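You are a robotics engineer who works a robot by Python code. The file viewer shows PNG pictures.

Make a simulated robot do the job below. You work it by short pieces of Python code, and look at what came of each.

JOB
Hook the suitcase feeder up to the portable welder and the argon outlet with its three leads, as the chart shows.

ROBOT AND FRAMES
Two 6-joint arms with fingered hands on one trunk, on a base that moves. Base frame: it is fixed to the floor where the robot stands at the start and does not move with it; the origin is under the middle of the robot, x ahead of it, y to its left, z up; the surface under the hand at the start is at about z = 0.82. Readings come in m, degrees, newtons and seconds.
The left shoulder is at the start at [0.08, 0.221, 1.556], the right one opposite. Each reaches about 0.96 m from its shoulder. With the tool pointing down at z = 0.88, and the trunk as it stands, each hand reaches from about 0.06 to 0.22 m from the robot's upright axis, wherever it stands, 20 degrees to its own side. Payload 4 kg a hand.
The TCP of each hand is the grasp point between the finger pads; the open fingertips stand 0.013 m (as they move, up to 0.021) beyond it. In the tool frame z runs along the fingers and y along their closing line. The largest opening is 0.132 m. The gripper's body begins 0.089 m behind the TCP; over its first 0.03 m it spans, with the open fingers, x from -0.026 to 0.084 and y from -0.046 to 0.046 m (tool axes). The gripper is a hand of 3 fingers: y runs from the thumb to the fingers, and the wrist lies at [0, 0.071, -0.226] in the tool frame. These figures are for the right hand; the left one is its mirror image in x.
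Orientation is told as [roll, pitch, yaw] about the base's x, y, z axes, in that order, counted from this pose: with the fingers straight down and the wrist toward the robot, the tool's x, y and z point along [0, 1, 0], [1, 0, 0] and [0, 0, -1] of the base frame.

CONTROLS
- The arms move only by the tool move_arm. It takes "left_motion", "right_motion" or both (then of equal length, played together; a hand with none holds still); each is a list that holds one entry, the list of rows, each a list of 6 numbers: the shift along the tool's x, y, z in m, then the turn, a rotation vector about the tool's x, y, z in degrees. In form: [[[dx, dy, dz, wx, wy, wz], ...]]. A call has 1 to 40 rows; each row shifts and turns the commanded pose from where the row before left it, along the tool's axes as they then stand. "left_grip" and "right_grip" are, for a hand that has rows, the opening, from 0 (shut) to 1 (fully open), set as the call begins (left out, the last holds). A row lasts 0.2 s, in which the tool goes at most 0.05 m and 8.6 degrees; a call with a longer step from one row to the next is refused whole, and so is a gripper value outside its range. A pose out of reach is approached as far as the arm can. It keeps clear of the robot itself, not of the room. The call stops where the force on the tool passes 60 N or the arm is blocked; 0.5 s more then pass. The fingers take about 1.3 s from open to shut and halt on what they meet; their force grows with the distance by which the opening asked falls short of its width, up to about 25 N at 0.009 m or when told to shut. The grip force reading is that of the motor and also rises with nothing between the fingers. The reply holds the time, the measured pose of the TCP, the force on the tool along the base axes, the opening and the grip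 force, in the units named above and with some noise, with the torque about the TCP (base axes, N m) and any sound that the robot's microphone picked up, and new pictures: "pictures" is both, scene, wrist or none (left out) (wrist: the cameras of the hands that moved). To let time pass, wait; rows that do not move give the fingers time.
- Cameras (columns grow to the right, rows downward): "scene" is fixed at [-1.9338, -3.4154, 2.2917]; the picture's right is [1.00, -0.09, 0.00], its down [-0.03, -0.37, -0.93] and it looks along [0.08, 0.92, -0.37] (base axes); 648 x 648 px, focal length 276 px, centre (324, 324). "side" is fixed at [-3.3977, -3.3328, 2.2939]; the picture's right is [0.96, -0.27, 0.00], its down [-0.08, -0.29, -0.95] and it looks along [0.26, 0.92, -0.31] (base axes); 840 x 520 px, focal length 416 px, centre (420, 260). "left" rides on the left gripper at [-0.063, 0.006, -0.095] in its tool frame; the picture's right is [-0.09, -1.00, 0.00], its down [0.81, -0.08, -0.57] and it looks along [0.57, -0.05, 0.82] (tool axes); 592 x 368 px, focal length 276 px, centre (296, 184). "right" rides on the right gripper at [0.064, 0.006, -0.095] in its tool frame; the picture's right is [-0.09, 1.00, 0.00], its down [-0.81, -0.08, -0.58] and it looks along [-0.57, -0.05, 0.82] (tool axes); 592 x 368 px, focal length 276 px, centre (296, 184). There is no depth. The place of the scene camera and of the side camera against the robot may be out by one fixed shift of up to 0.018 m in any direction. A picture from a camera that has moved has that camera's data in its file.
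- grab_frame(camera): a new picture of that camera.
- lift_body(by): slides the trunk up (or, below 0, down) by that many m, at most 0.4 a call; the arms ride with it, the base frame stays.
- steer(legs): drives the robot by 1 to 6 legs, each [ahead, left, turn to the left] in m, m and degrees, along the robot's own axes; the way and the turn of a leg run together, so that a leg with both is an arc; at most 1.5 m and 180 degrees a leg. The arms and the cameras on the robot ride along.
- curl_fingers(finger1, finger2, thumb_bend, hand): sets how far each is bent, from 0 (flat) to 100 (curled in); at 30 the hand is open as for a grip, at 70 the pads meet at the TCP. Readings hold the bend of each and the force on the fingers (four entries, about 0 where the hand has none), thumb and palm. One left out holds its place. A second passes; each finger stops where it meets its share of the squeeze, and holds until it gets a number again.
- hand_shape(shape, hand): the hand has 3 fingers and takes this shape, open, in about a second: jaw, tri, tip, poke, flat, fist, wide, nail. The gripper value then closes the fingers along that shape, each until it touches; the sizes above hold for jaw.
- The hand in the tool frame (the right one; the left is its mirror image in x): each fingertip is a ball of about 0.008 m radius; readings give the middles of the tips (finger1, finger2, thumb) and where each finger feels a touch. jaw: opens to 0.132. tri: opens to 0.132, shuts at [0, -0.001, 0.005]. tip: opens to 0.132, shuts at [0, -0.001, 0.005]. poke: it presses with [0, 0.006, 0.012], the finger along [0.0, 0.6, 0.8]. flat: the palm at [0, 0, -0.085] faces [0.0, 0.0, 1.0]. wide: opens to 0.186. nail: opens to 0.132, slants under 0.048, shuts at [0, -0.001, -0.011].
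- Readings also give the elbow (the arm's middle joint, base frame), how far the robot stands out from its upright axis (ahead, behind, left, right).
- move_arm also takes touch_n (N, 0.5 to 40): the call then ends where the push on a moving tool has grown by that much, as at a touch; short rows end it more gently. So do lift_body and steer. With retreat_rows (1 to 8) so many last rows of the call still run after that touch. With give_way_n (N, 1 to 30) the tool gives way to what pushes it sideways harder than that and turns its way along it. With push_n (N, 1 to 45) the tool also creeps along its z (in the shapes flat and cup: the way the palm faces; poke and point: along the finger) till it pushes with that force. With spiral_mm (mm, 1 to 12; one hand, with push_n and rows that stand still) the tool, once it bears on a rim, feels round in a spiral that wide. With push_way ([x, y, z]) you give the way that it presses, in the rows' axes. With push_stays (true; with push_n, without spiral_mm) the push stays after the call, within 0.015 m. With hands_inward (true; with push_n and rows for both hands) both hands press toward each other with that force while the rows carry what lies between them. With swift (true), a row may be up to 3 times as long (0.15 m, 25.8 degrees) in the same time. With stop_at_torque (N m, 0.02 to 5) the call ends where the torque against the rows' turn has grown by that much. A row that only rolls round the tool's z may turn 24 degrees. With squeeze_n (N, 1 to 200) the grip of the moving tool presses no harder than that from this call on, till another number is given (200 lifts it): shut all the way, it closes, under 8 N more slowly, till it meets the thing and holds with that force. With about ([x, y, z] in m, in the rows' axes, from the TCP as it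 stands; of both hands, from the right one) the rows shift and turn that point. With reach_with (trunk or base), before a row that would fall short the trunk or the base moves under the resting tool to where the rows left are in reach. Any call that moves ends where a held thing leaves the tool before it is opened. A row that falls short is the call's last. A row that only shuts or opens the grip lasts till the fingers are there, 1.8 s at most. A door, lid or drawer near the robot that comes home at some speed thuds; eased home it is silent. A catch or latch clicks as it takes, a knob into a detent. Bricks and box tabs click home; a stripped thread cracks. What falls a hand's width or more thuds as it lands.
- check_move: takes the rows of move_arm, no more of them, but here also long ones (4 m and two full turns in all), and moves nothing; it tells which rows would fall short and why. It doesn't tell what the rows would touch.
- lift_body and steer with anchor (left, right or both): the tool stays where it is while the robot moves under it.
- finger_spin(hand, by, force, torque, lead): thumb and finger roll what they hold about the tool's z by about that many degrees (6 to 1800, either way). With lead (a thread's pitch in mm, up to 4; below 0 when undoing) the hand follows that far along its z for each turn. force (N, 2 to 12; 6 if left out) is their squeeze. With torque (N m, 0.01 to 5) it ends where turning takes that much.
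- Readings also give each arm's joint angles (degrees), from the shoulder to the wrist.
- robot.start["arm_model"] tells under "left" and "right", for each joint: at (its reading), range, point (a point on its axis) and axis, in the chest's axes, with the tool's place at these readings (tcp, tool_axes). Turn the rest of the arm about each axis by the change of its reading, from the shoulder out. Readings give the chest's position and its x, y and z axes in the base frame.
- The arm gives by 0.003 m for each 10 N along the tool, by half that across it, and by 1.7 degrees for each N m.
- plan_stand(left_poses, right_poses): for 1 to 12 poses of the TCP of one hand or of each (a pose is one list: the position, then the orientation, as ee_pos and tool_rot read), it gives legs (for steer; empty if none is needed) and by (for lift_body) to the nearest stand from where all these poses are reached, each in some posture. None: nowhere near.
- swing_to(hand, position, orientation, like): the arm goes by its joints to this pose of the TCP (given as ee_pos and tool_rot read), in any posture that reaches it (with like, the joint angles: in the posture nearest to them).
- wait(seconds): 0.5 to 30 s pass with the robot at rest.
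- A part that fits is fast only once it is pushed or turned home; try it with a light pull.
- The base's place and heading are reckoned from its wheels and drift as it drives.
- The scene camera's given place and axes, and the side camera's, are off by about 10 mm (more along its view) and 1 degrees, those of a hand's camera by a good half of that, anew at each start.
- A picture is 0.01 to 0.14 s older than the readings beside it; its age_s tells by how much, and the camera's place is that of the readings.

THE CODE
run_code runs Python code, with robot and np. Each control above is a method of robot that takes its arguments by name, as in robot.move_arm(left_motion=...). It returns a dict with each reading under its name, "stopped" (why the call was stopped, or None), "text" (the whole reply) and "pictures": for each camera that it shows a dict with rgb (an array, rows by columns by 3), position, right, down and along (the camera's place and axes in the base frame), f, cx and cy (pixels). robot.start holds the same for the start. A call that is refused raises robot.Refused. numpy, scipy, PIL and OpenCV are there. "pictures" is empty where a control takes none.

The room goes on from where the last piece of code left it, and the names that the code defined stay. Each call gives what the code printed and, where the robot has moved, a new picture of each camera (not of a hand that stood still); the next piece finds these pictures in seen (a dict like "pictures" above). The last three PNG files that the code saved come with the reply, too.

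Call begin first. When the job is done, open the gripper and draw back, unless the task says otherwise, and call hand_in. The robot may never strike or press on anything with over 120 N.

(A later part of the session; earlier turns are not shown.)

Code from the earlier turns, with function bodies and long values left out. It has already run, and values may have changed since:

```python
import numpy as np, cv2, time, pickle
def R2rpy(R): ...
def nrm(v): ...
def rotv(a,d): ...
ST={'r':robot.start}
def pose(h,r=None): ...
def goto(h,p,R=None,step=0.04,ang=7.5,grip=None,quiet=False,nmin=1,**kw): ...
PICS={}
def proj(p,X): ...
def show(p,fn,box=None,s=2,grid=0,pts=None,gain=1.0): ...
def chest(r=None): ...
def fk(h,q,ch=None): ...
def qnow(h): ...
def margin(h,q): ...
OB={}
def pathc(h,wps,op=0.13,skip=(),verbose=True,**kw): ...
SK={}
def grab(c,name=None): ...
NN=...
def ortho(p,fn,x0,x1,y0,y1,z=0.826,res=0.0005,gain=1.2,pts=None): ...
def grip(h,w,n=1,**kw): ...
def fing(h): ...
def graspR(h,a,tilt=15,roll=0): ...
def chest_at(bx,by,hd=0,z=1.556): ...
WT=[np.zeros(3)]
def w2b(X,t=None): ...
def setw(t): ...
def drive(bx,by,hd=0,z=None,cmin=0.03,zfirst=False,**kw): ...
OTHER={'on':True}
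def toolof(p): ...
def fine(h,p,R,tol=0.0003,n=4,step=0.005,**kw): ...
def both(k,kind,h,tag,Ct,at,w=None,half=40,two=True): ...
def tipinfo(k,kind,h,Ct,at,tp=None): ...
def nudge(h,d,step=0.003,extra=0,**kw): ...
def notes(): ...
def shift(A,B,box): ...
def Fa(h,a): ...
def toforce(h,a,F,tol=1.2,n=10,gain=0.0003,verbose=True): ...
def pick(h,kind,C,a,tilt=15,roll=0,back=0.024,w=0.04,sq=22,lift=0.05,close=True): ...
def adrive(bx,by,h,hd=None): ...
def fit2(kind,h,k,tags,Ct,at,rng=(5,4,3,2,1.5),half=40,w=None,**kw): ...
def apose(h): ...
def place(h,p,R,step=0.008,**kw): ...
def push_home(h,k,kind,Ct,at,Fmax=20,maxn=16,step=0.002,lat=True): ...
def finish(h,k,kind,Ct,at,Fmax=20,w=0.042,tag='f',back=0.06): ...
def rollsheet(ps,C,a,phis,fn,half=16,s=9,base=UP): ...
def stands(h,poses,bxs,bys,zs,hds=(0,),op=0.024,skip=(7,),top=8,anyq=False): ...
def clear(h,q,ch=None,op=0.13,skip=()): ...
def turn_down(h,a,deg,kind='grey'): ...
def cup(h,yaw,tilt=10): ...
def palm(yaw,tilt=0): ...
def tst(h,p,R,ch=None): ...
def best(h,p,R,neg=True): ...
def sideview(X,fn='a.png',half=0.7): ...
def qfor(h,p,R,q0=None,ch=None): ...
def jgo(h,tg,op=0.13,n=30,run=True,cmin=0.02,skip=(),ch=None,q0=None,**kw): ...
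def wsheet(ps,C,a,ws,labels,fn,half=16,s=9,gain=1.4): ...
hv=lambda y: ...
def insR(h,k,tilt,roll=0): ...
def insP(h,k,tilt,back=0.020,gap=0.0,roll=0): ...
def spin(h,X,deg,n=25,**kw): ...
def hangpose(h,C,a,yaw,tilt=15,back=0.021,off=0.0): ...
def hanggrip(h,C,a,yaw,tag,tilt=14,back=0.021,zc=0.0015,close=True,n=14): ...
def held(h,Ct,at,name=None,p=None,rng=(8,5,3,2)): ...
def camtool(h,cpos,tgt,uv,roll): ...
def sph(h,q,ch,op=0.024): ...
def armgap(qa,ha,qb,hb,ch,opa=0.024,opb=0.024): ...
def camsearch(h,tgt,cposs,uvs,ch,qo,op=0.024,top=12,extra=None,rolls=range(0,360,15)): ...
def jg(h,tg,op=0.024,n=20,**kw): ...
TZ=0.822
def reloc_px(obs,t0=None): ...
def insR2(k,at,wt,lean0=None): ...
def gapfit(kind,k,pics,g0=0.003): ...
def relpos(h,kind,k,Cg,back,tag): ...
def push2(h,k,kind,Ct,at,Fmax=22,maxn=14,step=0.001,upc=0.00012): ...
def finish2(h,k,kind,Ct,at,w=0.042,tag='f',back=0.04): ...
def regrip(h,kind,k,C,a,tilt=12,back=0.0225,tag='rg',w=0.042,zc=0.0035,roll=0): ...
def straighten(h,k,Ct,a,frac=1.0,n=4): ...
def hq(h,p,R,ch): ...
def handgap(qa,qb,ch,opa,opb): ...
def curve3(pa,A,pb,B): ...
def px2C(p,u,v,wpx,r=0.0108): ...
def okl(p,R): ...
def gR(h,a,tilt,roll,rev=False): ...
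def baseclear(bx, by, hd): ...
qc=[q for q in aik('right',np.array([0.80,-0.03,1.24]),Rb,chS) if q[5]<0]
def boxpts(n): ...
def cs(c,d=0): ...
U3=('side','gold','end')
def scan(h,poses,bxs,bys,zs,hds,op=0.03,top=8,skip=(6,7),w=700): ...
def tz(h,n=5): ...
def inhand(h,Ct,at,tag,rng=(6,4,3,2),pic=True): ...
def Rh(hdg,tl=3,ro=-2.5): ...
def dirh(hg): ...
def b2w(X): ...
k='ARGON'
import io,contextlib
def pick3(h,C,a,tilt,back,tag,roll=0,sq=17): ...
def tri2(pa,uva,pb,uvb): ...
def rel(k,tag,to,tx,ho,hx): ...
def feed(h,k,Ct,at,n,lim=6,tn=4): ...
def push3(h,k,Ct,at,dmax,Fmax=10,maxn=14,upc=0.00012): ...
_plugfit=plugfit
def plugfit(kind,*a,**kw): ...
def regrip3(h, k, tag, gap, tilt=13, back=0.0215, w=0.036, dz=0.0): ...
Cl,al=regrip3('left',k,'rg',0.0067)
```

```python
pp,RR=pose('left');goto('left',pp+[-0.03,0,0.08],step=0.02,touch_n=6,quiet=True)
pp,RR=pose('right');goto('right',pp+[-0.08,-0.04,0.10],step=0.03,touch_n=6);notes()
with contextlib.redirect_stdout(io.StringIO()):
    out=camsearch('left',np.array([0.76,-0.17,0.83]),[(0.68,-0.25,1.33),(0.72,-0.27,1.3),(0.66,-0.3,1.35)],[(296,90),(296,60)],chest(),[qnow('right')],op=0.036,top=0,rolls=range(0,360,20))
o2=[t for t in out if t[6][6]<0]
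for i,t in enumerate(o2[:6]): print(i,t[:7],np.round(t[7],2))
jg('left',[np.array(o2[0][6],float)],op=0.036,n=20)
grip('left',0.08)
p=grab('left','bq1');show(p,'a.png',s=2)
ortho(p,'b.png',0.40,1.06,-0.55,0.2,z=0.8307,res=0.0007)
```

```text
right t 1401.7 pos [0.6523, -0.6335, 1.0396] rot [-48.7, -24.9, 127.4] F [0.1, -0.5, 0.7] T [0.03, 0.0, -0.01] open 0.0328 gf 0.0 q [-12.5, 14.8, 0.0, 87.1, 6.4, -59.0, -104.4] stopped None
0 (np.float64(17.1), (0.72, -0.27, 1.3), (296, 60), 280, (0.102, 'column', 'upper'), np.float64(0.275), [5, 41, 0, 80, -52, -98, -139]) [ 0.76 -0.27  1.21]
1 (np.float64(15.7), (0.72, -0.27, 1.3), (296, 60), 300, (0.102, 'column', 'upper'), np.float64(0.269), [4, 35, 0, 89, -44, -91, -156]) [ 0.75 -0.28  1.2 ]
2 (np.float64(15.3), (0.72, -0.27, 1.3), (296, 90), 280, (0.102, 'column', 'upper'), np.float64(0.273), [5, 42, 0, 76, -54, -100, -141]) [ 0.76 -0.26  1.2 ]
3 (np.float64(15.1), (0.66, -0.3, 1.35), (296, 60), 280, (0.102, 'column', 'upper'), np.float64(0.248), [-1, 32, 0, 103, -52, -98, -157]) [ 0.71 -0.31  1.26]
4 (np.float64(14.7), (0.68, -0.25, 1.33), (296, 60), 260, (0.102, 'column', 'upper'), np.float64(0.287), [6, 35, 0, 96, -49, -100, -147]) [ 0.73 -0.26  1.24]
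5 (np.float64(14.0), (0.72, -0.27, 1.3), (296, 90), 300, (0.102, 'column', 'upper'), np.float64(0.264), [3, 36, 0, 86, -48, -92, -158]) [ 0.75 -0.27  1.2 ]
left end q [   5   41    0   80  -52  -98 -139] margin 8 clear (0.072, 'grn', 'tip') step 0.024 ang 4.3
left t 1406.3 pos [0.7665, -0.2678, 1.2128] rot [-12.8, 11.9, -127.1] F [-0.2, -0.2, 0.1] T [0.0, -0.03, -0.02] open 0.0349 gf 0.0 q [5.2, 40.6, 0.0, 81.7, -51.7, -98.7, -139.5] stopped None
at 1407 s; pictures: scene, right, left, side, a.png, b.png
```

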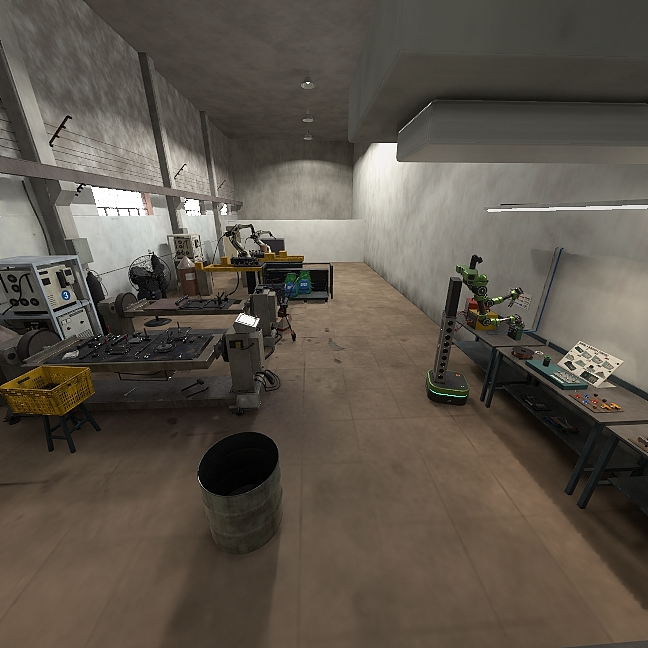

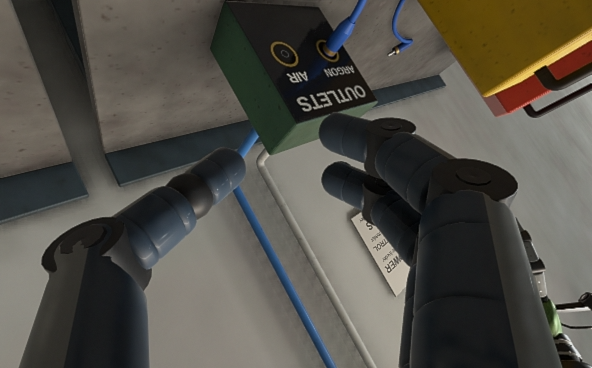

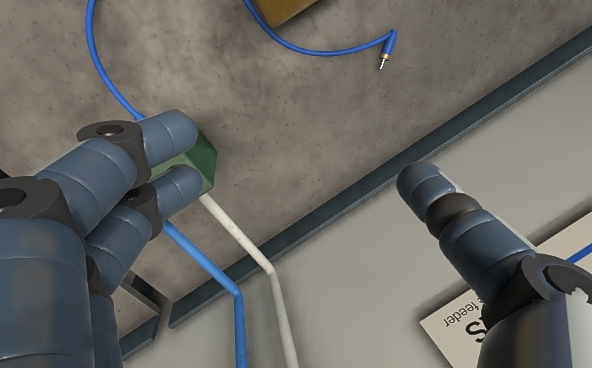

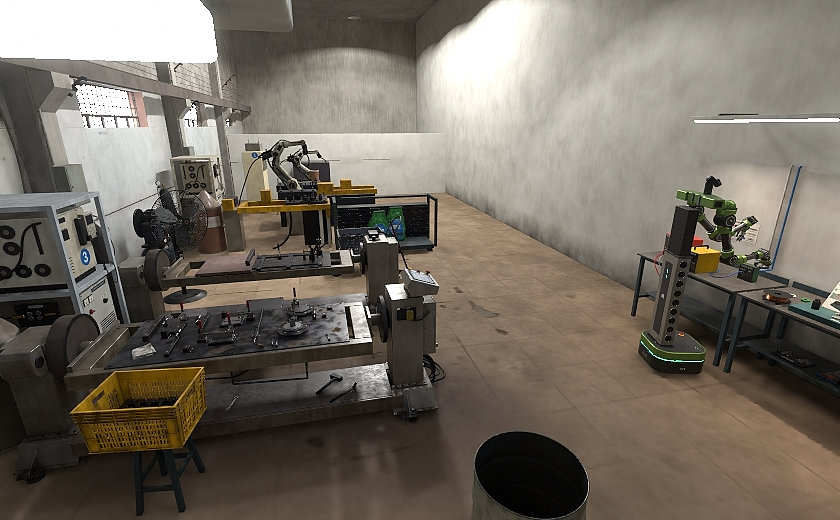

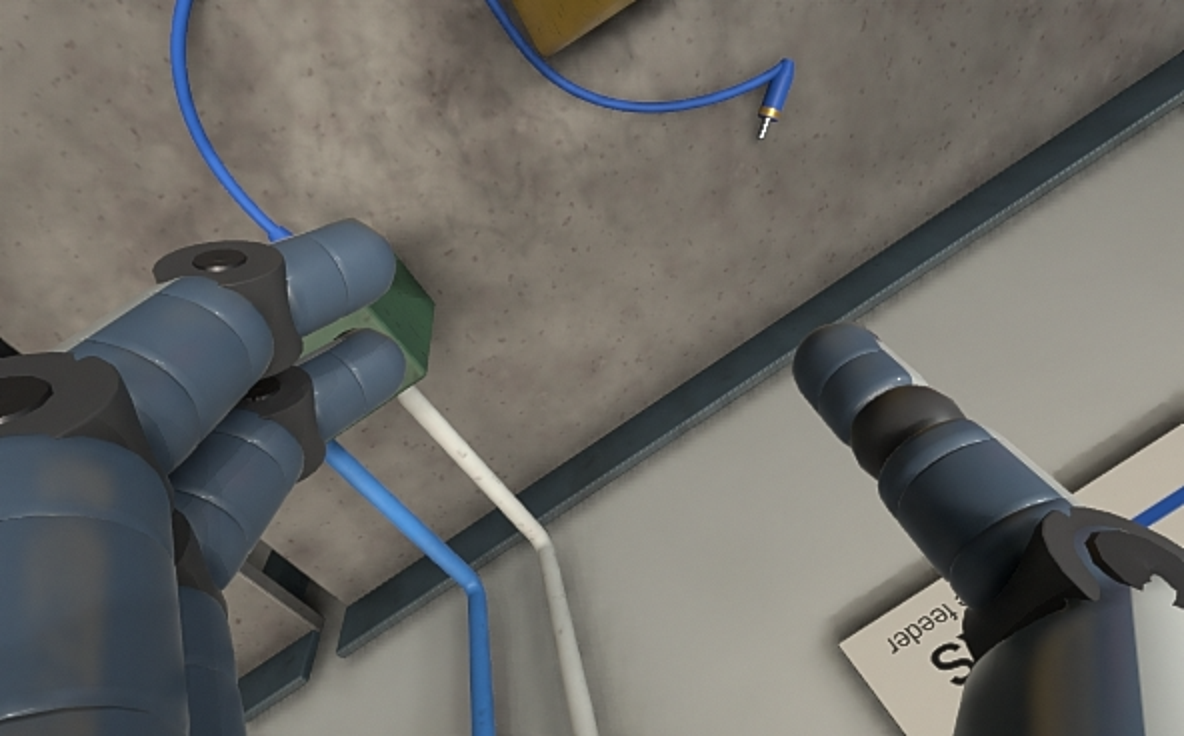

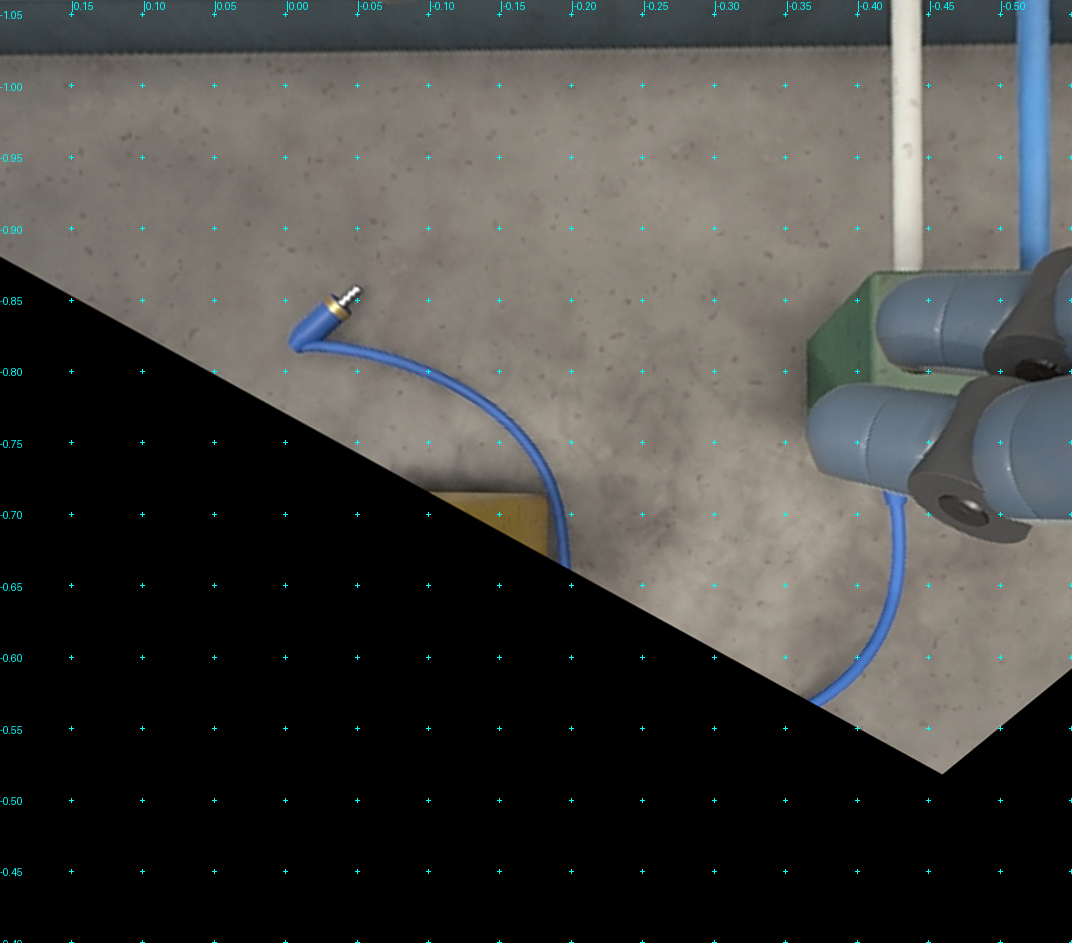

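```python
CB,aB=plugfit('blue',[PICS['bq1']],np.array([0.847,-0.037,0.8307]),dirh(-48),rng=(4,3,2),zprior=TZ+0.0087,asig=0.1)
aB=nrm(aB*[1,1,0]);hB=np.degrees(np.arctan2(aB[1],aB[0]));print(hB)
OTHER['on']=False
for tl in (3,6):
  P=[(CB-aB*0.006+[0,0,0.005],graspR('right',aB,tl,0)),(np.array([0.84,-0.04,0.836]),graspR('right',dirh(0),tl,0)),(np.array([0.83,-0.10,0.90]),graspR('right',dirh(0),tl,0))]
  print(tl);scan('right',P,[0.14,0.17,0.20,0.22],[-0.22,-0.15,-0.08,0,0.06],[1.47,1.50,1.53,1.56],(14,28,38),top=6)
OTHER['on']=True
```

```text
blue C [ 0.8465 -0.0378  0.8307] a [ 0.6692 -0.7431  0.0059] n [56] med px 0.12 sd mm [0.27 0.36 0.49] deg [1. 1.] {}
-47.996616053619476
3
   (14.7, (0.2, 0.06, 1.56, 38), (0.021, 'red', 'wrist'), 0.035, [[28, 27, 0, 38, -22, -98, -27], [25, 14, 0, 58, -40, -82, -67], [33, 7, 0, 78, -40, -87, -81]])
   (14.7, (0.22, 0.06, 1.56, 28), (0.021, 'red', 'wrist'), 0.03, [[14, 31, 0, 31, -20, -97, -23], [12, 16, 0, 54, -39, -83, -63], [19, 8, 0, 76, -40, -90, -78]])
   (14.0, (0.2, 0, 1.56, 38), (0.02, 'yelh', 'fore'), 0.038, [[21, 32, 0, 29, -18, -97, -20], [18, 17, 0, 53, -38, -85, -60], [25, 8, 0, 76, -40, -92, -75]])
   (13.5, (0.22, 0.06, 1.56, 38), (0.021, 'red', 'wrist'), 0.015, [[27, 22, 0, 46, -22, -101, -28], [25, 10, 0, 63, -40, -83, -67], [33, 4, 0, 82, -40, -88, -81]])
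   (13.3, (0.17, 0.06, 1.53, 38), (0.019, 'yel', 'fore'), 0.065, [[28, 30, 0, 37, -23, -101, -29], [26, 17, 0, 58, -40, -84, -70], [33, 11, 0, 78, -40, -90, -84]])
   (10.5, (0.22, 0, 1.56, 38), (0.015, 'yelh', 'fore'), 0.018, [[20, 25, 0, 40, -18, -101, -21], [17, 13, 0, 58, -38, -87, -61], [24, 5, 0, 80, -40, -93, -75]])
6
   (9.8, (0.17, 0.06, 1.53, 38), (0.014, 'red', 'wrist'), 0.065, [[27, 29, 0, 40, -24, -101, -27], [26, 15, 0, 61, -41, -83, -68], [33, 9, 0, 80, -40, -88, -82]])
   (9.8, (0.17, 0.06, 1.56, 38), (0.014, 'red', 'wrist'), 0.065, [[27, 38, 0, 16, -24, -88, -21], [26, 17, 0, 52, -41, -78, -64], [33, 10, 0, 74, -41, -84, -79]])
   (9.8, (0.2, 0, 1.56, 38), (0.014, 'red', 'wrist'), 0.038, [[20, 30, 0, 32, -20, -97, -18], [17, 15, 0, 56, -39, -84, -58], [25, 6, 0, 78, -40, -90, -73]])
   (9.8, (0.2, 0.06, 1.56, 38), (0.014, 'red', 'wrist'), 0.035, [[27, 25, 0, 40, -24, -99, -25], [25, 12, 0, 60, -41, -80, -65], [33, 5, 0, 80, -41, -85, -79]])
   (9.8, (0.22, 0.06, 1.56, 28), (0.014, 'red', 'wrist'), 0.03, [[13, 29, 0, 34, -22, -97, -21], [11, 14, 0, 57, -40, -82, -61], [19, 6, 0, 79, -40, -88, -76]])
   (9.8, (0.22, 0.06, 1.56, 38), (0.014, 'red', 'wrist'), 0.015, [[26, 20, 0, 48, -24, -101, -26], [24, 8, 0, 65, -41, -82, -65], [33, 2, 0, 84, -41, -86, -79]])
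at 1407 s; pictures: none, as the robot has not moved
```

```python
OTHER['on']=False
P=[(CB-aB*0.006+[0,0,0.005],graspR('right',aB,3,0)),(np.array([0.845,-0.08,0.836]),graspR('right',dirh(-5),5,0)),(np.array([0.83,-0.12,0.90]),graspR('right',dirh(-5),5,0))]
res=scan('right',P,[0.15,0.17,0.19,0.21],[-0.15,-0.1,-0.05,0,0.04],[1.50,1.52,1.54,1.56,1.575],(22,30,38),top=10)
print('GAS')
Rg=graspR('right',-NN['GAS'],6,0);Rg2=graspR('right',-NN['GAS'],14,0)
for tl in(3,6,10,14):
  for d in(0.05,0.032,0.028,0.0235):
    R_=graspR('right',-NN['GAS'],tl,0);ch=chest_at(-0.12,-0.05,0,1.55);q=qfor('right',SK['GAS']+NN['GAS']*d+[0,0,0.005],R_,ch=ch);print(tl,d,np.round(q),round(margin('right',q)),clear('right',q,ch,0.015,(7,)))
OTHER['on']=True
```

```text
(11.2, (0.21, 0.04, 1.575, 38), (0.016, 'yel', 'cam'), 0.026, [[25, 28, 0, 32, -21, -95, -24], [28, 13, 0, 56, -40, -80, -61], [33, 5, 0, 77, -40, -87, -74]])
   (10.5, (0.21, 0, 1.575, 38), (0.015, 'yelh', 'fore'), 0.028, [[21, 33, 0, 24, -18, -93, -19], [22, 15, 0, 53, -39, -82, -57], [27, 6, 0, 76, -40, -91, -70]])
   (8.4, (0.19, 0.04, 1.56, 38), (0.012, 'yelh', 'fore'), 0.046, [[26, 32, 0, 29, -21, -96, -24], [28, 16, 0, 55, -40, -81, -63], [33, 8, 0, 76, -40, -89, -76]])
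   (7.7, (0.19, 0, 1.56, 38), (0.011, 'yelh', 'fore'), 0.048, [[21, 38, 0, 17, -18, -92, -19], [23, 17, 0, 52, -39, -83, -59], [28, 9, 0, 75, -40, -92, -71]])
   (7.0, (0.21, -0.05, 1.56, 38), (0.01, 'yelh', 'fore'), 0.03, [[15, 36, 0, 21, -15, -95, -15], [16, 17, 0, 53, -37, -88, -54], [21, 8, 0, 77, -39, -96, -66]])
   (7.0, (0.21, 0.04, 1.56, 30), (0.01, 'yelh', 'fore'), 0.038, [[15, 34, 0, 24, -19, -94, -21], [17, 17, 0, 53, -40, -83, -60], [22, 9, 0, 76, -40, -91, -73]])
   (4.9, (0.21, 0.04, 1.56, 38), (0.007, 'yelh', 'fore'), 0.026, [[25, 25, 0, 40, -21, -100, -25], [28, 12, 0, 60, -40, -82, -64], [33, 5, 0, 80, -40, -89, -76]])
   (3.5, (0.17, 0.04, 1.54, 38), (0.005, 'yelh', 'fore'), 0.066, [[26, 34, 0, 29, -21, -97, -25], [28, 18, 0, 55, -40, -83, -65], [33, 11, 0, 76, -40, -90, -77]])
   (3.5, (0.21, -0.1, 1.54, 38), (0.005, 'yelh', 'fore'), 0.033, [[11, 41, 0, 15, -12, -95, -10], [11, 19, 0, 53, -35, -93, -51], [14, 10, 0, 77, -38, -102, -63]])
   (3.5, (0.21, 0, 1.56, 38), (0.005, 'yelh', 'fore'), 0.028, [[21, 28, 0, 35, -18, -99, -21], [22, 14, 0, 58, -39, -85, -59], [27, 6, 0, 79, -40, -93, -72]])
GAS
3 0.05 [ -26.   14.    0.   70.  -37. -100.  -64.] 15 (0.014, 'yel', 'flange')
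3 0.032 [-25.  17.   0.  66. -37. -98. -64.] 17 (-0.002, 'yel', 'flange')
3 0.028 [-25.  18.   0.  65. -37. -98. -64.] 17 (-0.006, 'yel', 'flange')
3 0.0235 [-25.  19.   0.  64. -37. -98. -64.] 17 (-0.009, 'yel', 'flange')
6 0.05 [-27.  13.   0.  72. -38. -99. -62.] 16 (0.021, 'yel', 'flange')
6 0.032 [-26.  15.   0.  68. -38. -97. -62.] 18 (0.004, 'yel', 'flange')
6 0.028 [-25.  16.   0.  67. -38. -97. -62.] 18 (0.001, 'yel', 'flange')
6 0.0235 [-25.  17.   0.  66. -38. -97. -62.] 18 (-0.003, 'yel', 'flange')
10 0.05 [-28.  10.   0.  75. -39. -97. -59.] 18 (0.029, 'yel', 'knuckle')
10 0.032 [-26.  13.   0.  71. -39. -96. -59.] 19 (0.011, 'yel', 'knuckle')
10 0.028 [-26.  14.   0.  70. -40. -95. -59.] 20 (0.007, 'yel', 'knuckle')
10 0.0235 [-26.  14.   0.  69. -40. -95. -59.] 20 (0.003, 'yel', 'knuckle')
14 0.05 [-29.   8.   0.  77. -41. -95. -56.] 20 (0.032, 'yel', 'knuckle')
14 0.032 [-27.  11.   0.  74. -41. -94. -56.] 21 (0.014, 'yel', 'knuckle')
14 0.028 [-27.  11.   0.  73. -41. -93. -56.] 22 (0.01, 'yel', 'knuckle')
14 0.0235 [-27.  12.   0.  72. -41. -93. -56.] 22 (0.006, 'yel', 'knuckle')
at 1407 s; pictures: none, as the robot has not moved
```

```python
x,y,hd=ST['r']['robot x, y, heading']
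drive(x-0.28,y+0.05,hd,z=1.57,zfirst=True)
jg('left',[[40,22,0,110,-45,-100,-130],[80,8,0,113,-40,-104,-121]],op=0.08,n=32)
STB=(0.20,0.0,36,1.57);chS=chest_at(*STB)
OTHER['on']=False
qc=qfor('right',np.array([0.80,-0.05,1.20]),rotv(np.array([0,1.,0]),-25)@graspR('right',dirh(-20),3,0),ch=chS);print(np.round(qc),clear('right',qc,chS,0.05))
OTHER['on']=True
jgo('right',[qc],op=0.05,run=False)
```

```text
drive clear (9,)
lift None [0.0291, -0.4718, 1.5683]
base [-0.2658, -0.4178, -15.7] None
left end q [  80    8    0  113  -40 -104 -121] margin 11 clear (0.102, 'column', 'upper') step 0.043 ang 5.2
left t 1419.2 pos [-0.0095, 0.1833, 1.1231] rot [0.5, 0.5, -40.9] F [-0.4, 0.2, -0.9] T [-0.01, -0.02, 0.0] open 0.0797 gf 0.0 q [80.7, 7.7, 0.0, 113.8, -39.8, -103.9, -121.7] stopped None
Traceback (most recent call last):
  File "code236", line 6, in <module>
    qc=qfor('right',np.array([0.80,-0.05,1.20]),rotv(np.array([0,1.,0]),-25)@graspR('right',dirh(-20),3,0),ch=chS);print(np.round(qc),clear('right',qc,chS,0.05))
  File "code101", line 4, in qfor
    if not S: raise RuntimeError('no ik')
              ^^^^^^^^^^^^^^^^^^^^^^^^^^^
RuntimeError: no ik
at 1419 s; pictures: scene, right, left, side
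```

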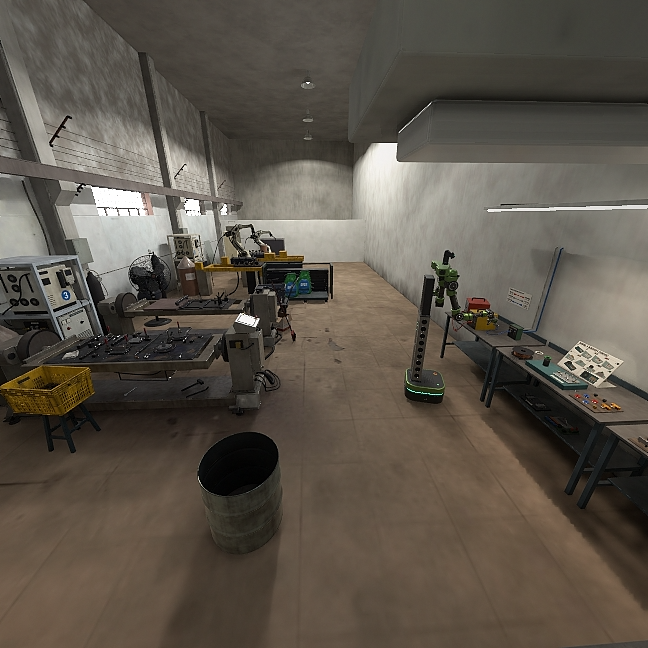

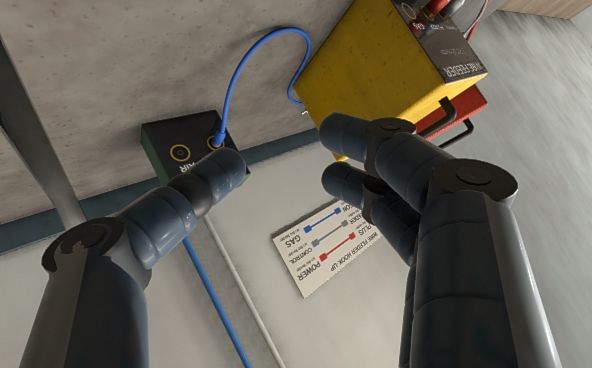

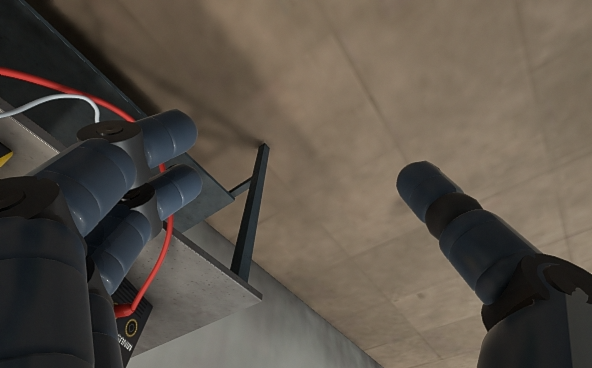

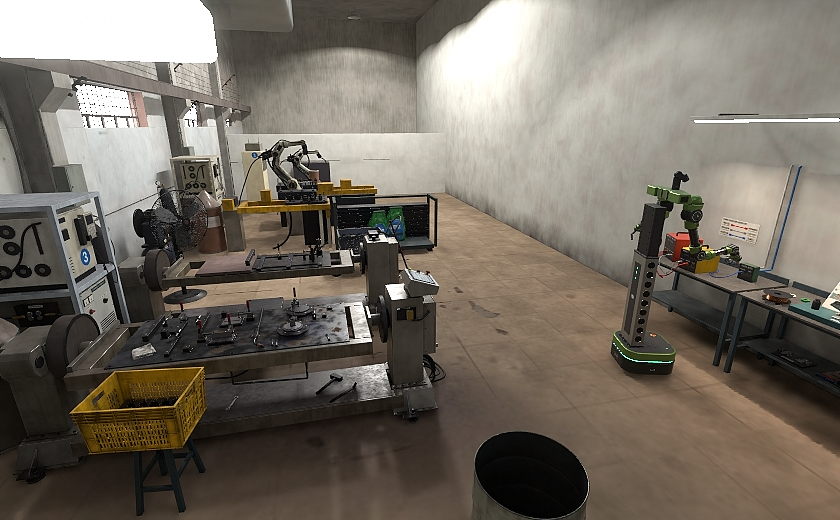

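```python
OTHER['on']=False
qc=np.array([22,28,0,95,-38,-88,-88.]);P_,R_=fk('right',qc,chS)[:2];print(P_,R2rpy(R_),clear('right',qc,chS,0.05))
OTHER['on']=True
jg('right',[[-12,22,0,100,-20,-78,-95]],op=0.033,n=14)
jg('right',[qc],op=0.033,n=16)
x,y,hd=ST['r']['robot x, y, heading']
drive(-0.15,0.0,hd);x,y,hd=ST['r']['robot x, y, heading']
for h_ in (0,18,36):
    OTHER['on']=False;print(h_,clear('right',qnow('right'),chest_at(x,y,h_,1.57),0.033,(0,)),clear('left',qnow('left'),chest_at(x,y,h_,1.57),0.08,(0,)));OTHER['on']=True
drive(x,y,36);drive(0.10,0.0,36)
p=grab('right','br1');show(p,'a.png',s=2,pts=[proj(p,X) for n in('red','yel','grn') for X in boxpts(n)]+[proj(p,CB)])
```

```text
[ 1.0419 -0.0358  1.2278] [-35.977   -1.9388 104.913 ] (-0.006, 'wall', 'tip')
right end q [-12  22   0 100 -20 -78 -95] margin 37 clear (0.103, 'column', 'upper') step 0.022 ang 3.5
right t 1422.9 pos [0.3904, -0.6816, 1.2073] rot [-41.6, -9.3, 106.4] F [-0.3, 0.0, 0.9] T [0.0, -0.02, 0.0] open 0.0328 gf 0.2 q [-12.0, 21.2, 0.0, 101.5, -19.9, -78.6, -95.4] stopped None
right end q [ 22  28   0  95 -38 -88 -88] margin 27 clear (0.103, 'column', 'upper') step 0.054 ang 6.3
right end q [ 22  28   0  95 -38 -88 -88] margin 27 clear (0.103, 'column', 'upper') step 0.043 ang 5.0
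right t 1427.3 pos [0.2259, -1.1012, 1.2252] rot [-36.0, -2.2, 53.2] F [-0.8, 0.4, -0.1] T [0.0, 0.01, -0.01] open 0.0328 gf 0.2 q [22.7, 27.4, 0.0, 96.2, -37.2, -88.0, -88.5] stopped None
drive clear (9,)
base [-0.1509, -0.0074, -15.8] None
0 (0.31, 'column', 'fore') (0.192, 'column', 'fore')
18 (0.206, 'yel', 'tip') (0.192, 'column', 'fore')
36 (0.14, 'yelh', 'tip') (0.192, 'column', 'fore')
drive clear (9,)
base [-0.1479, -0.0079, 39.0] None
drive clear (0.099, 'wall', 'tip', 'right')
base [0.0957, 0.0146, 36.5] None
at 1436 s; pictures: scene, right, left, side, a.png
```

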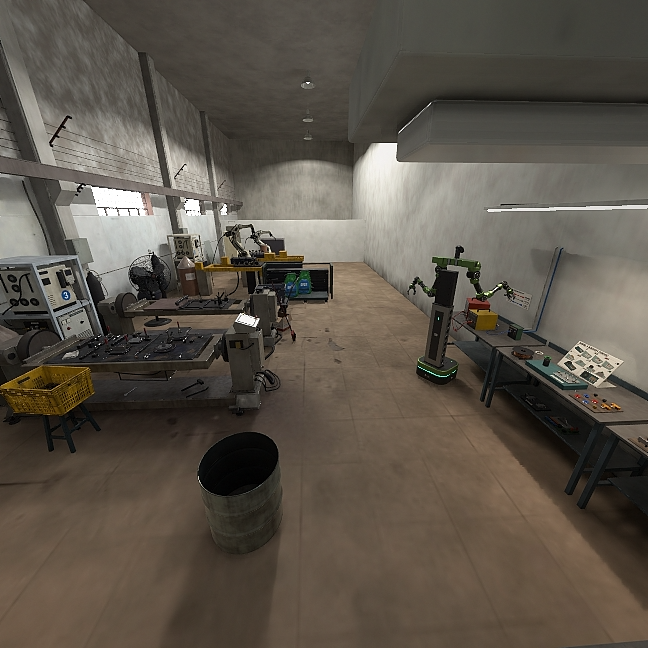

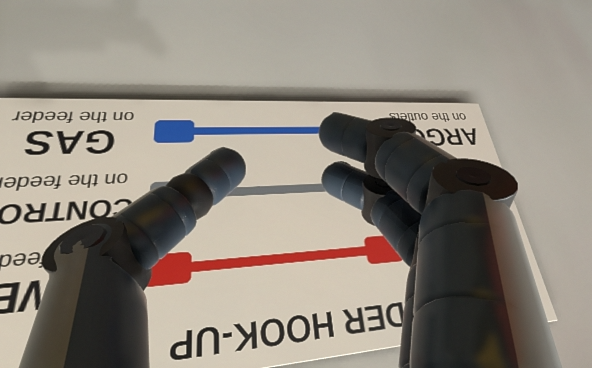

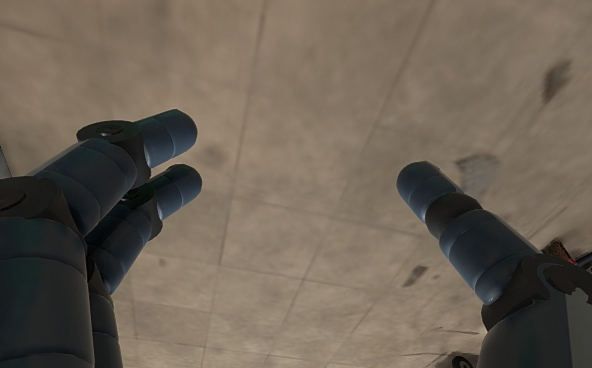

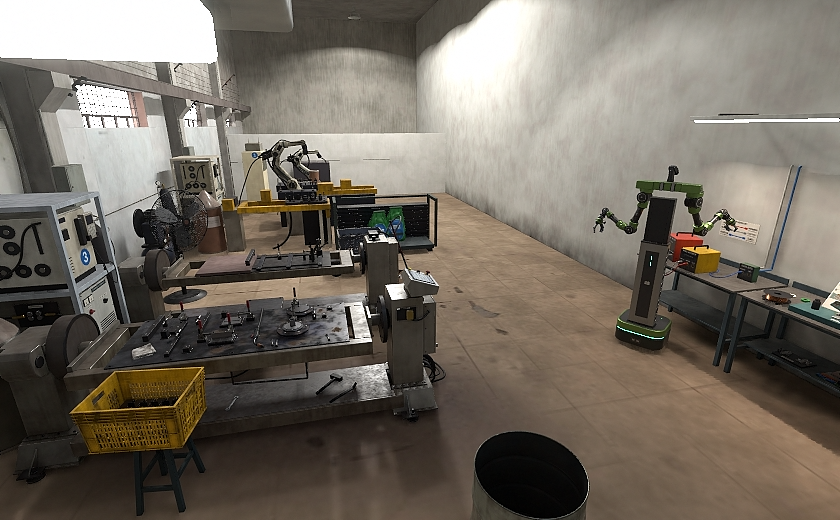

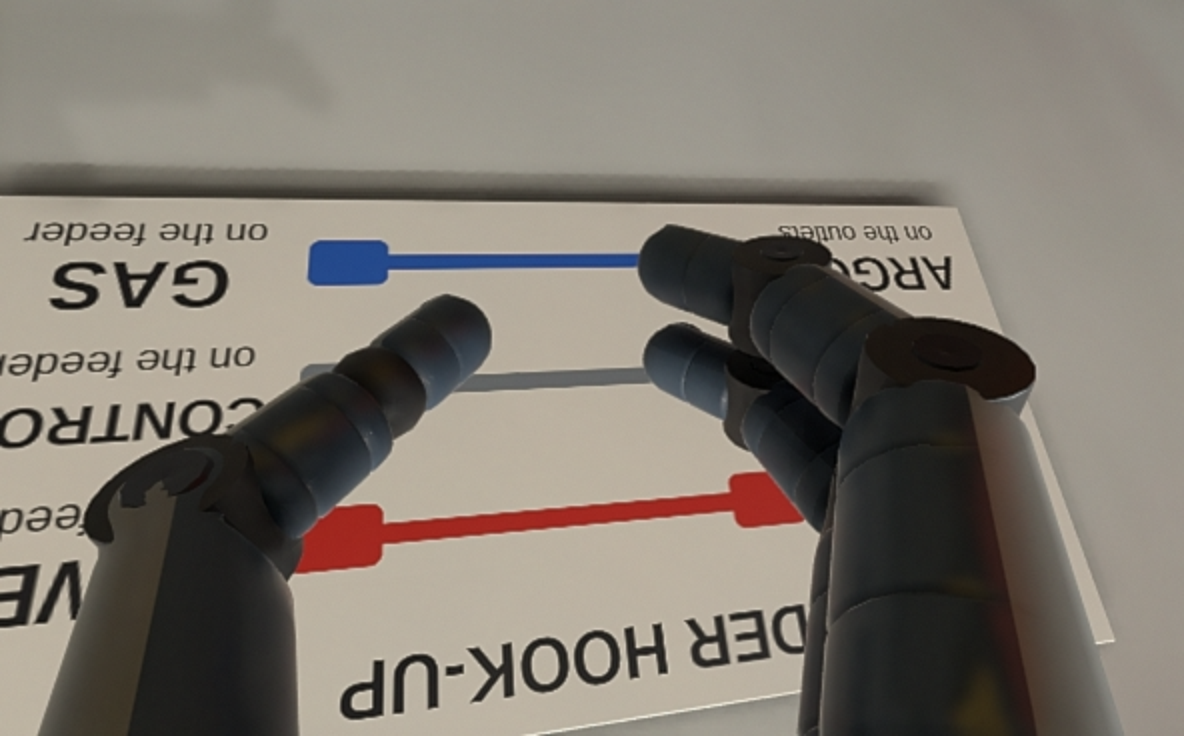

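```python
Rv=gR('right',dirh(-100),5,0,True)
jg('right',[(np.array([0.74,-0.10,1.19]),Rv)],op=0.033,n=20)
grip('right',0.06)
drive(0.195,0.01,36.5)
p=grab('right','br1');show(p,'a.png',s=2,pts=[proj(p,X) for n in('red','yel','grn') for X in boxpts(n)]+[proj(p,CB)])
ortho(p,'b.png',0.66,1.06,-0.3,0.25,z=0.8307,res=0.0005,pts=[CB])
```

```text
right end q [  29   11    0  122  -15  -95 -171] margin 1 clear (0.094, 'yelh', 'upper') step 0.021 ang 7.2
right t 1440.8 pos [0.7386, -0.101, 1.19] rot [4.8, 0.0, 169.9] F [0.1, -0.3, 0.7] T [0.0, 0.03, 0.0] open 0.0328 gf 0.0 q [29.5, 10.8, 0.0, 122.6, -14.4, -95.3, -171.0] stopped None
drive clear (0.069, 'yelh', 'upper', 'right')
base [0.194, 0.0089, 36.6] None
at 1444 s; pictures: scene, right, left, side, a.png, b.png
```

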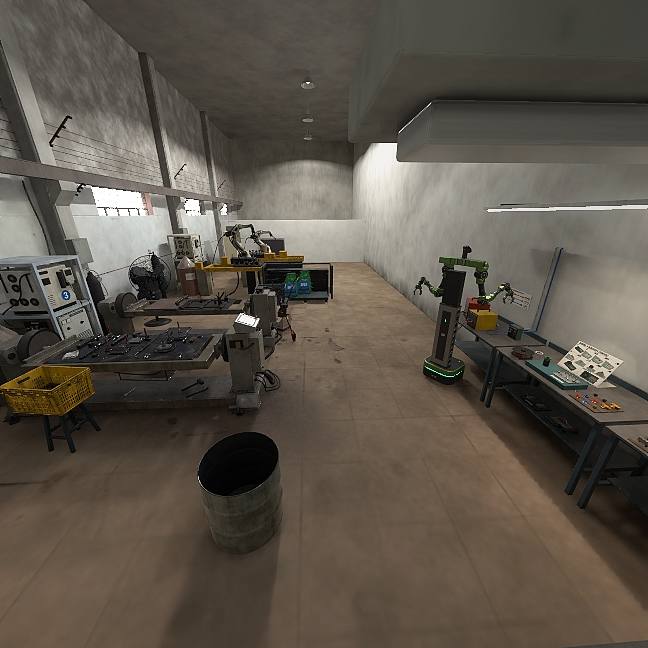

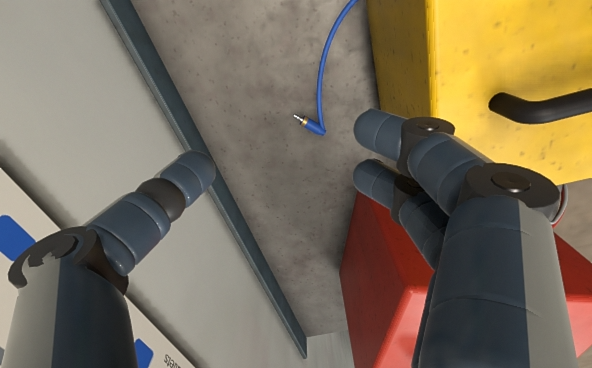

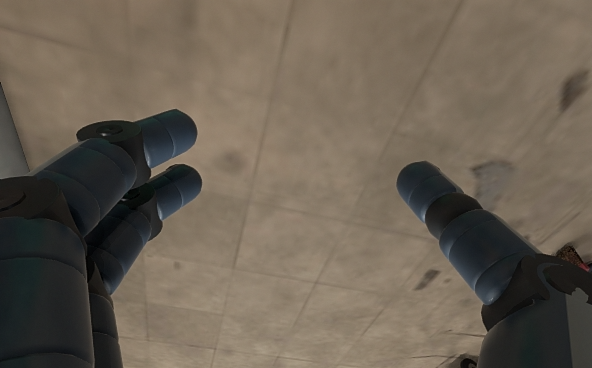

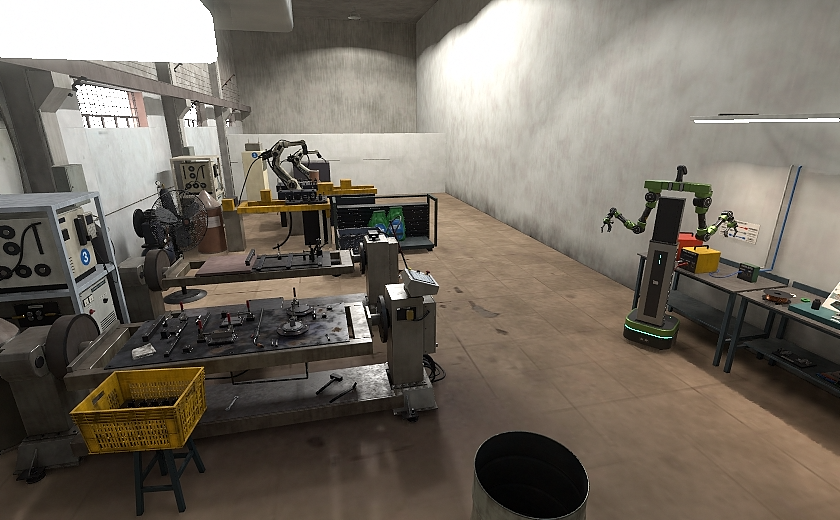

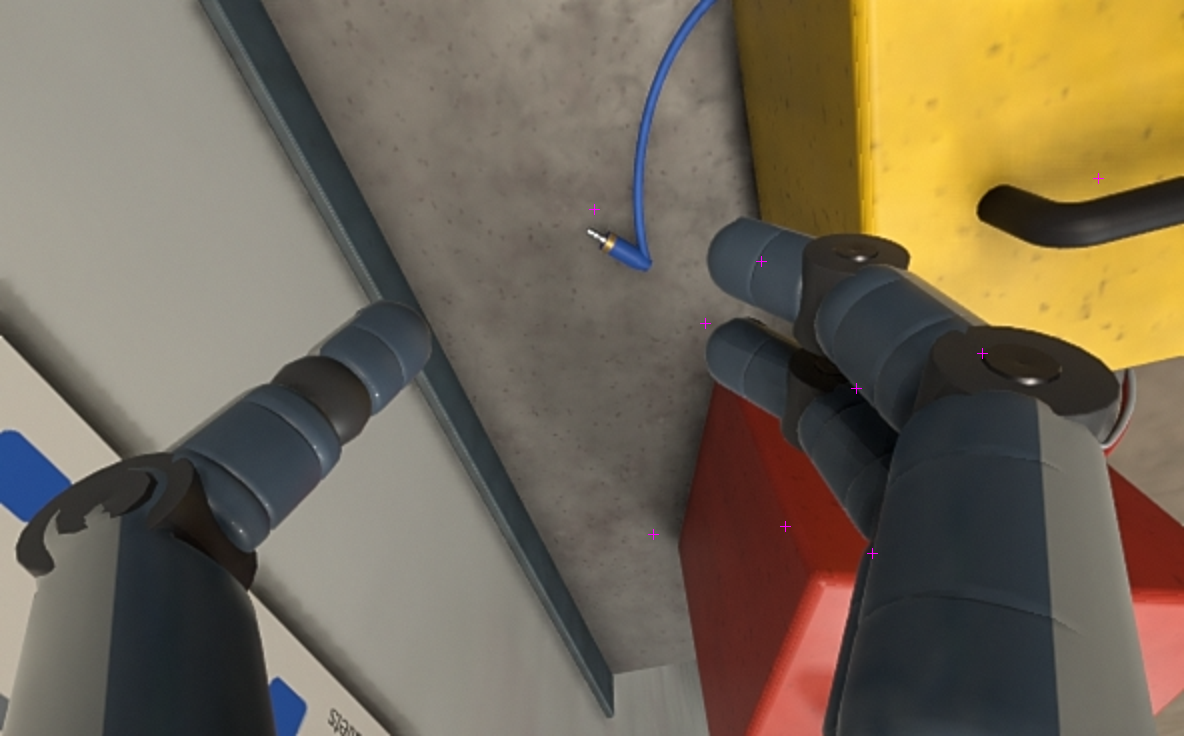

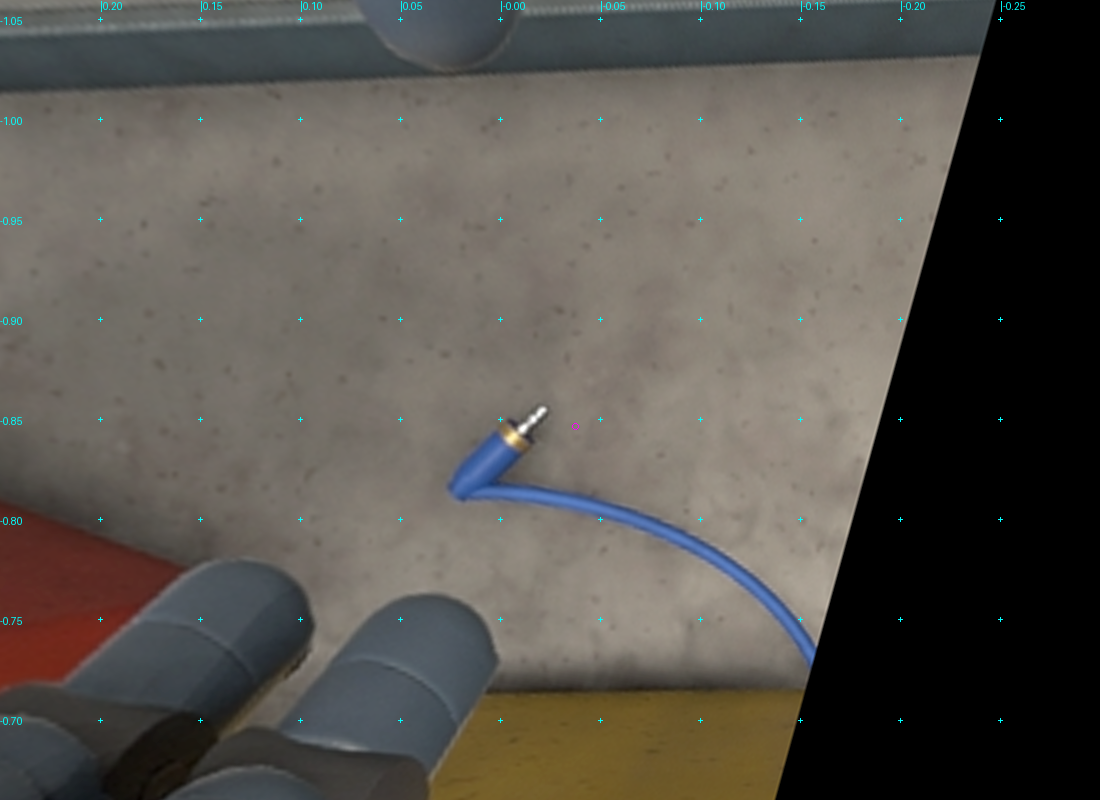

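```python
CB0=b2w(CB);CBn,aBn=plugfit('blue',[PICS['br1']],np.array([0.8425,-0.010,0.8307]),dirh(-46),rng=(4,3,2),zprior=TZ+0.0087,asig=0.1)
t=WT[0].copy();t[2]+=0.021;t[:2]+=(CBn-w2b(CB0,t))[:2];setw(t);print(WT,w2b(CB0),OB['yel'][0],OB['yelh'][0])
CB,aB=CBn,nrm(aBn*[1,1,0])
show(p,'a.png',s=2,pts=[proj(p,X) for n in('red','yel','yelh') for X in boxpts(n)]+[proj(p,CB)])
x,y,hd=ST['r']['robot x, y, heading'];OTHER['on']=False
for end in((0.845,-0.01,0),(0.85,-0.03,-10),(0.86,-0.02,-15)):
  P=[(CB-aB*0.006+[0,0,0.005],graspR('right',aB,3,0)),(np.array([end[0],end[1],0.836]),graspR('right',dirh(end[2]),6,0))]
  print(end);scan('right',P,[x,x+0.015],[y,y+0.03,y+0.06],[1.555,1.57,1.58],(hd,),top=4)
OTHER['on']=True
```

```text
blue C [ 0.8437 -0.0095  0.8307] a [ 0.6969 -0.7171 -0.0004] n [53] med px 0.15 sd mm [0.28 0.35 0.5 ] deg [1.  0.8] {}
[array([0.012 , 0.0643, 0.0712])] [ 0.8437 -0.0095  0.8307] [ 0.5744 -0.0434  0.924 ] [ 0.581  -0.0509  1.05  ]
(0.845, -0.01, 0)
   (12.6, (0.194, 0.0089, 1.555, 36.6), (0.018, 'red', 'wrist'), 0.045, [[17, 36, 0, 22, -18, -94, -19], [14, 19, 0, 50, -39, -84, -56]])
   (12.6, (0.194, 0.0389, 1.555, 36.6), (0.018, 'red', 'wrist'), 0.043, [[20, 31, 0, 30, -20, -97, -23], [17, 17, 0, 54, -40, -83, -59]])
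   (12.6, (0.194, 0.0689, 1.555, 36.6), (0.018, 'red', 'wrist'), 0.041, [[24, 29, 0, 35, -22, -98, -26], [21, 15, 0, 57, -40, -82, -62]])
   (12.6, (0.194, 0.0689, 1.57, 36.6), (0.018, 'red', 'wrist'), 0.041, [[24, 33, 0, 24, -22, -92, -24], [21, 17, 0, 52, -41, -79, -60]])
(0.85, -0.03, -10)
   (22.4, (0.194, 0.0689, 1.57, 36.6), (0.033, 'yelh', 'fore'), 0.041, [[24, 33, 0, 24, -22, -92, -24], [23, 19, 0, 47, -39, -82, -54]])
   (22.3, (0.20900000000000002, 0.0689, 1.58, 36.6), (0.035, 'yelh', 'fore'), 0.026, [[23, 30, 0, 28, -21, -93, -24], [23, 17, 0, 48, -39, -82, -53]])
   (19.0, (0.20900000000000002, 0.0089, 1.57, 36.6), (0.028, 'yelh', 'fore'), 0.03, [[17, 35, 0, 21, -17, -92, -18], [16, 20, 0, 46, -37, -86, -48]])
   (18.9, (0.20900000000000002, 0.0389, 1.57, 36.6), (0.027, 'yelh', 'fore'), 0.028, [[20, 30, 0, 30, -20, -96, -22], [19, 18, 0, 50, -38, -85, -51]])
(0.86, -0.02, -15)
   (22.4, (0.194, 0.0689, 1.57, 36.6), (0.037, 'red', 'fore'), 0.041, [[24, 33, 0, 24, -22, -92, -24], [23, 24, 0, 40, -37, -83, -48]])
   (22.3, (0.20900000000000002, 0.0689, 1.58, 36.6), (0.038, 'red', 'fore'), 0.026, [[23, 30, 0, 28, -21, -93, -24], [22, 22, 0, 42, -37, -83, -47]])
   (19.7, (0.194, 0.0089, 1.555, 36.6), (0.041, 'yel', 'cam'), 0.045, [[17, 36, 0, 22, -18, -94, -19], [16, 26, 0, 39, -35, -88, -44]])
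   (19.4, (0.20900000000000002, 0.0389, 1.57, 36.6), (0.041, 'red', 'fore'), 0.028, [[20, 30, 0, 30, -20, -96, -22], [19, 22, 0, 43, -36, -86, -46]])
at 1444 s; pictures: a.png
```

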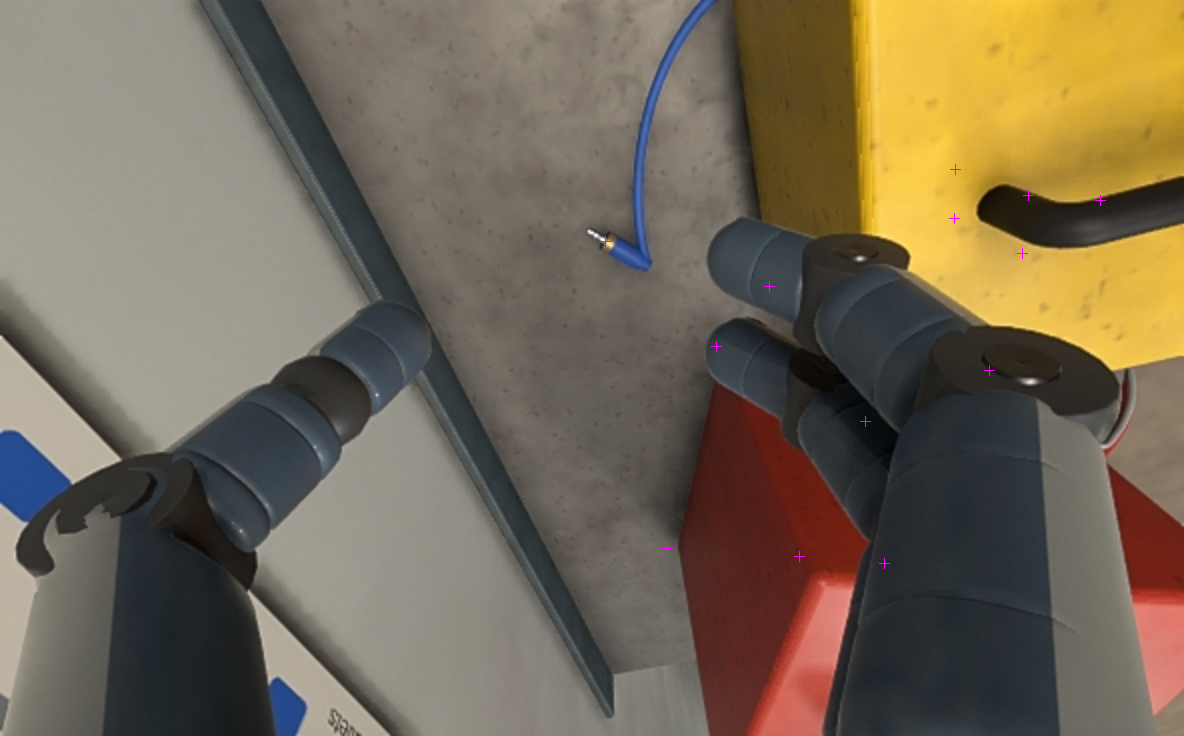

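```python
grip('right',0.029)
drive(*ST['r']['robot x, y, heading'],z=1.555)
R0=graspR('right',aB,3,0);c=CB-aB*0.004
W=[(np.array([0.855,-0.06,1.03]),graspR('right',dirh(40),8,0)),(np.array([0.855,-0.035,0.90]),graspR('right',dirh(0),6,0))]
jg('right',W,op=0.03,n=24,cmin=0.018,skip=(7,))
jg('right',[(c+[0,0,0.035],R0)],op=0.03,n=16,cmin=0.018,skip=(6,7))
p=grab('right','br2');CB,aB=plugfit('blue',[p],CB,aB,rng=(8,5,3,2),zprior=TZ+0.0087,asig=0.03);aB=nrm(aB*[1,1,0])
show(p,'a.png',s=2)
ortho(p,'b.png',0.78,0.90,-0.08,0.06,z=0.826,res=0.00015)
```

```text
drive clear (0.062, 'yelh', 'upper', 'right')
lift None [0.1949, 0.008, 1.5576]
right end q [ 17  16   0  67 -39 -92 -66] margin 1 clear (0.038, 'yelh', 'fore') step 0.026 ang 5.9
Traceback (most recent call last):
  File "code240", line 5, in <module>
    jg('right',W,op=0.03,n=24,cmin=0.018,skip=(7,))
    ~~^^^^^^^^^^^^^^^^^^^^^^^^^^^^^^^^^^^^^^^^^^^^^
  File "code128", line 3, in jg
    try: return jgo(h,tg,op,n=nn,**kw)
                ~~~^^^^^^^^^^^^^^^^^^^
  File "code101", line 22, in jgo
    r=mv(h,rows,**kw);notes();brief(h)
Refused: row 11 steps farther than a row can; nothing moved
at 1447 s; pictures: scene, right, left, side
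```

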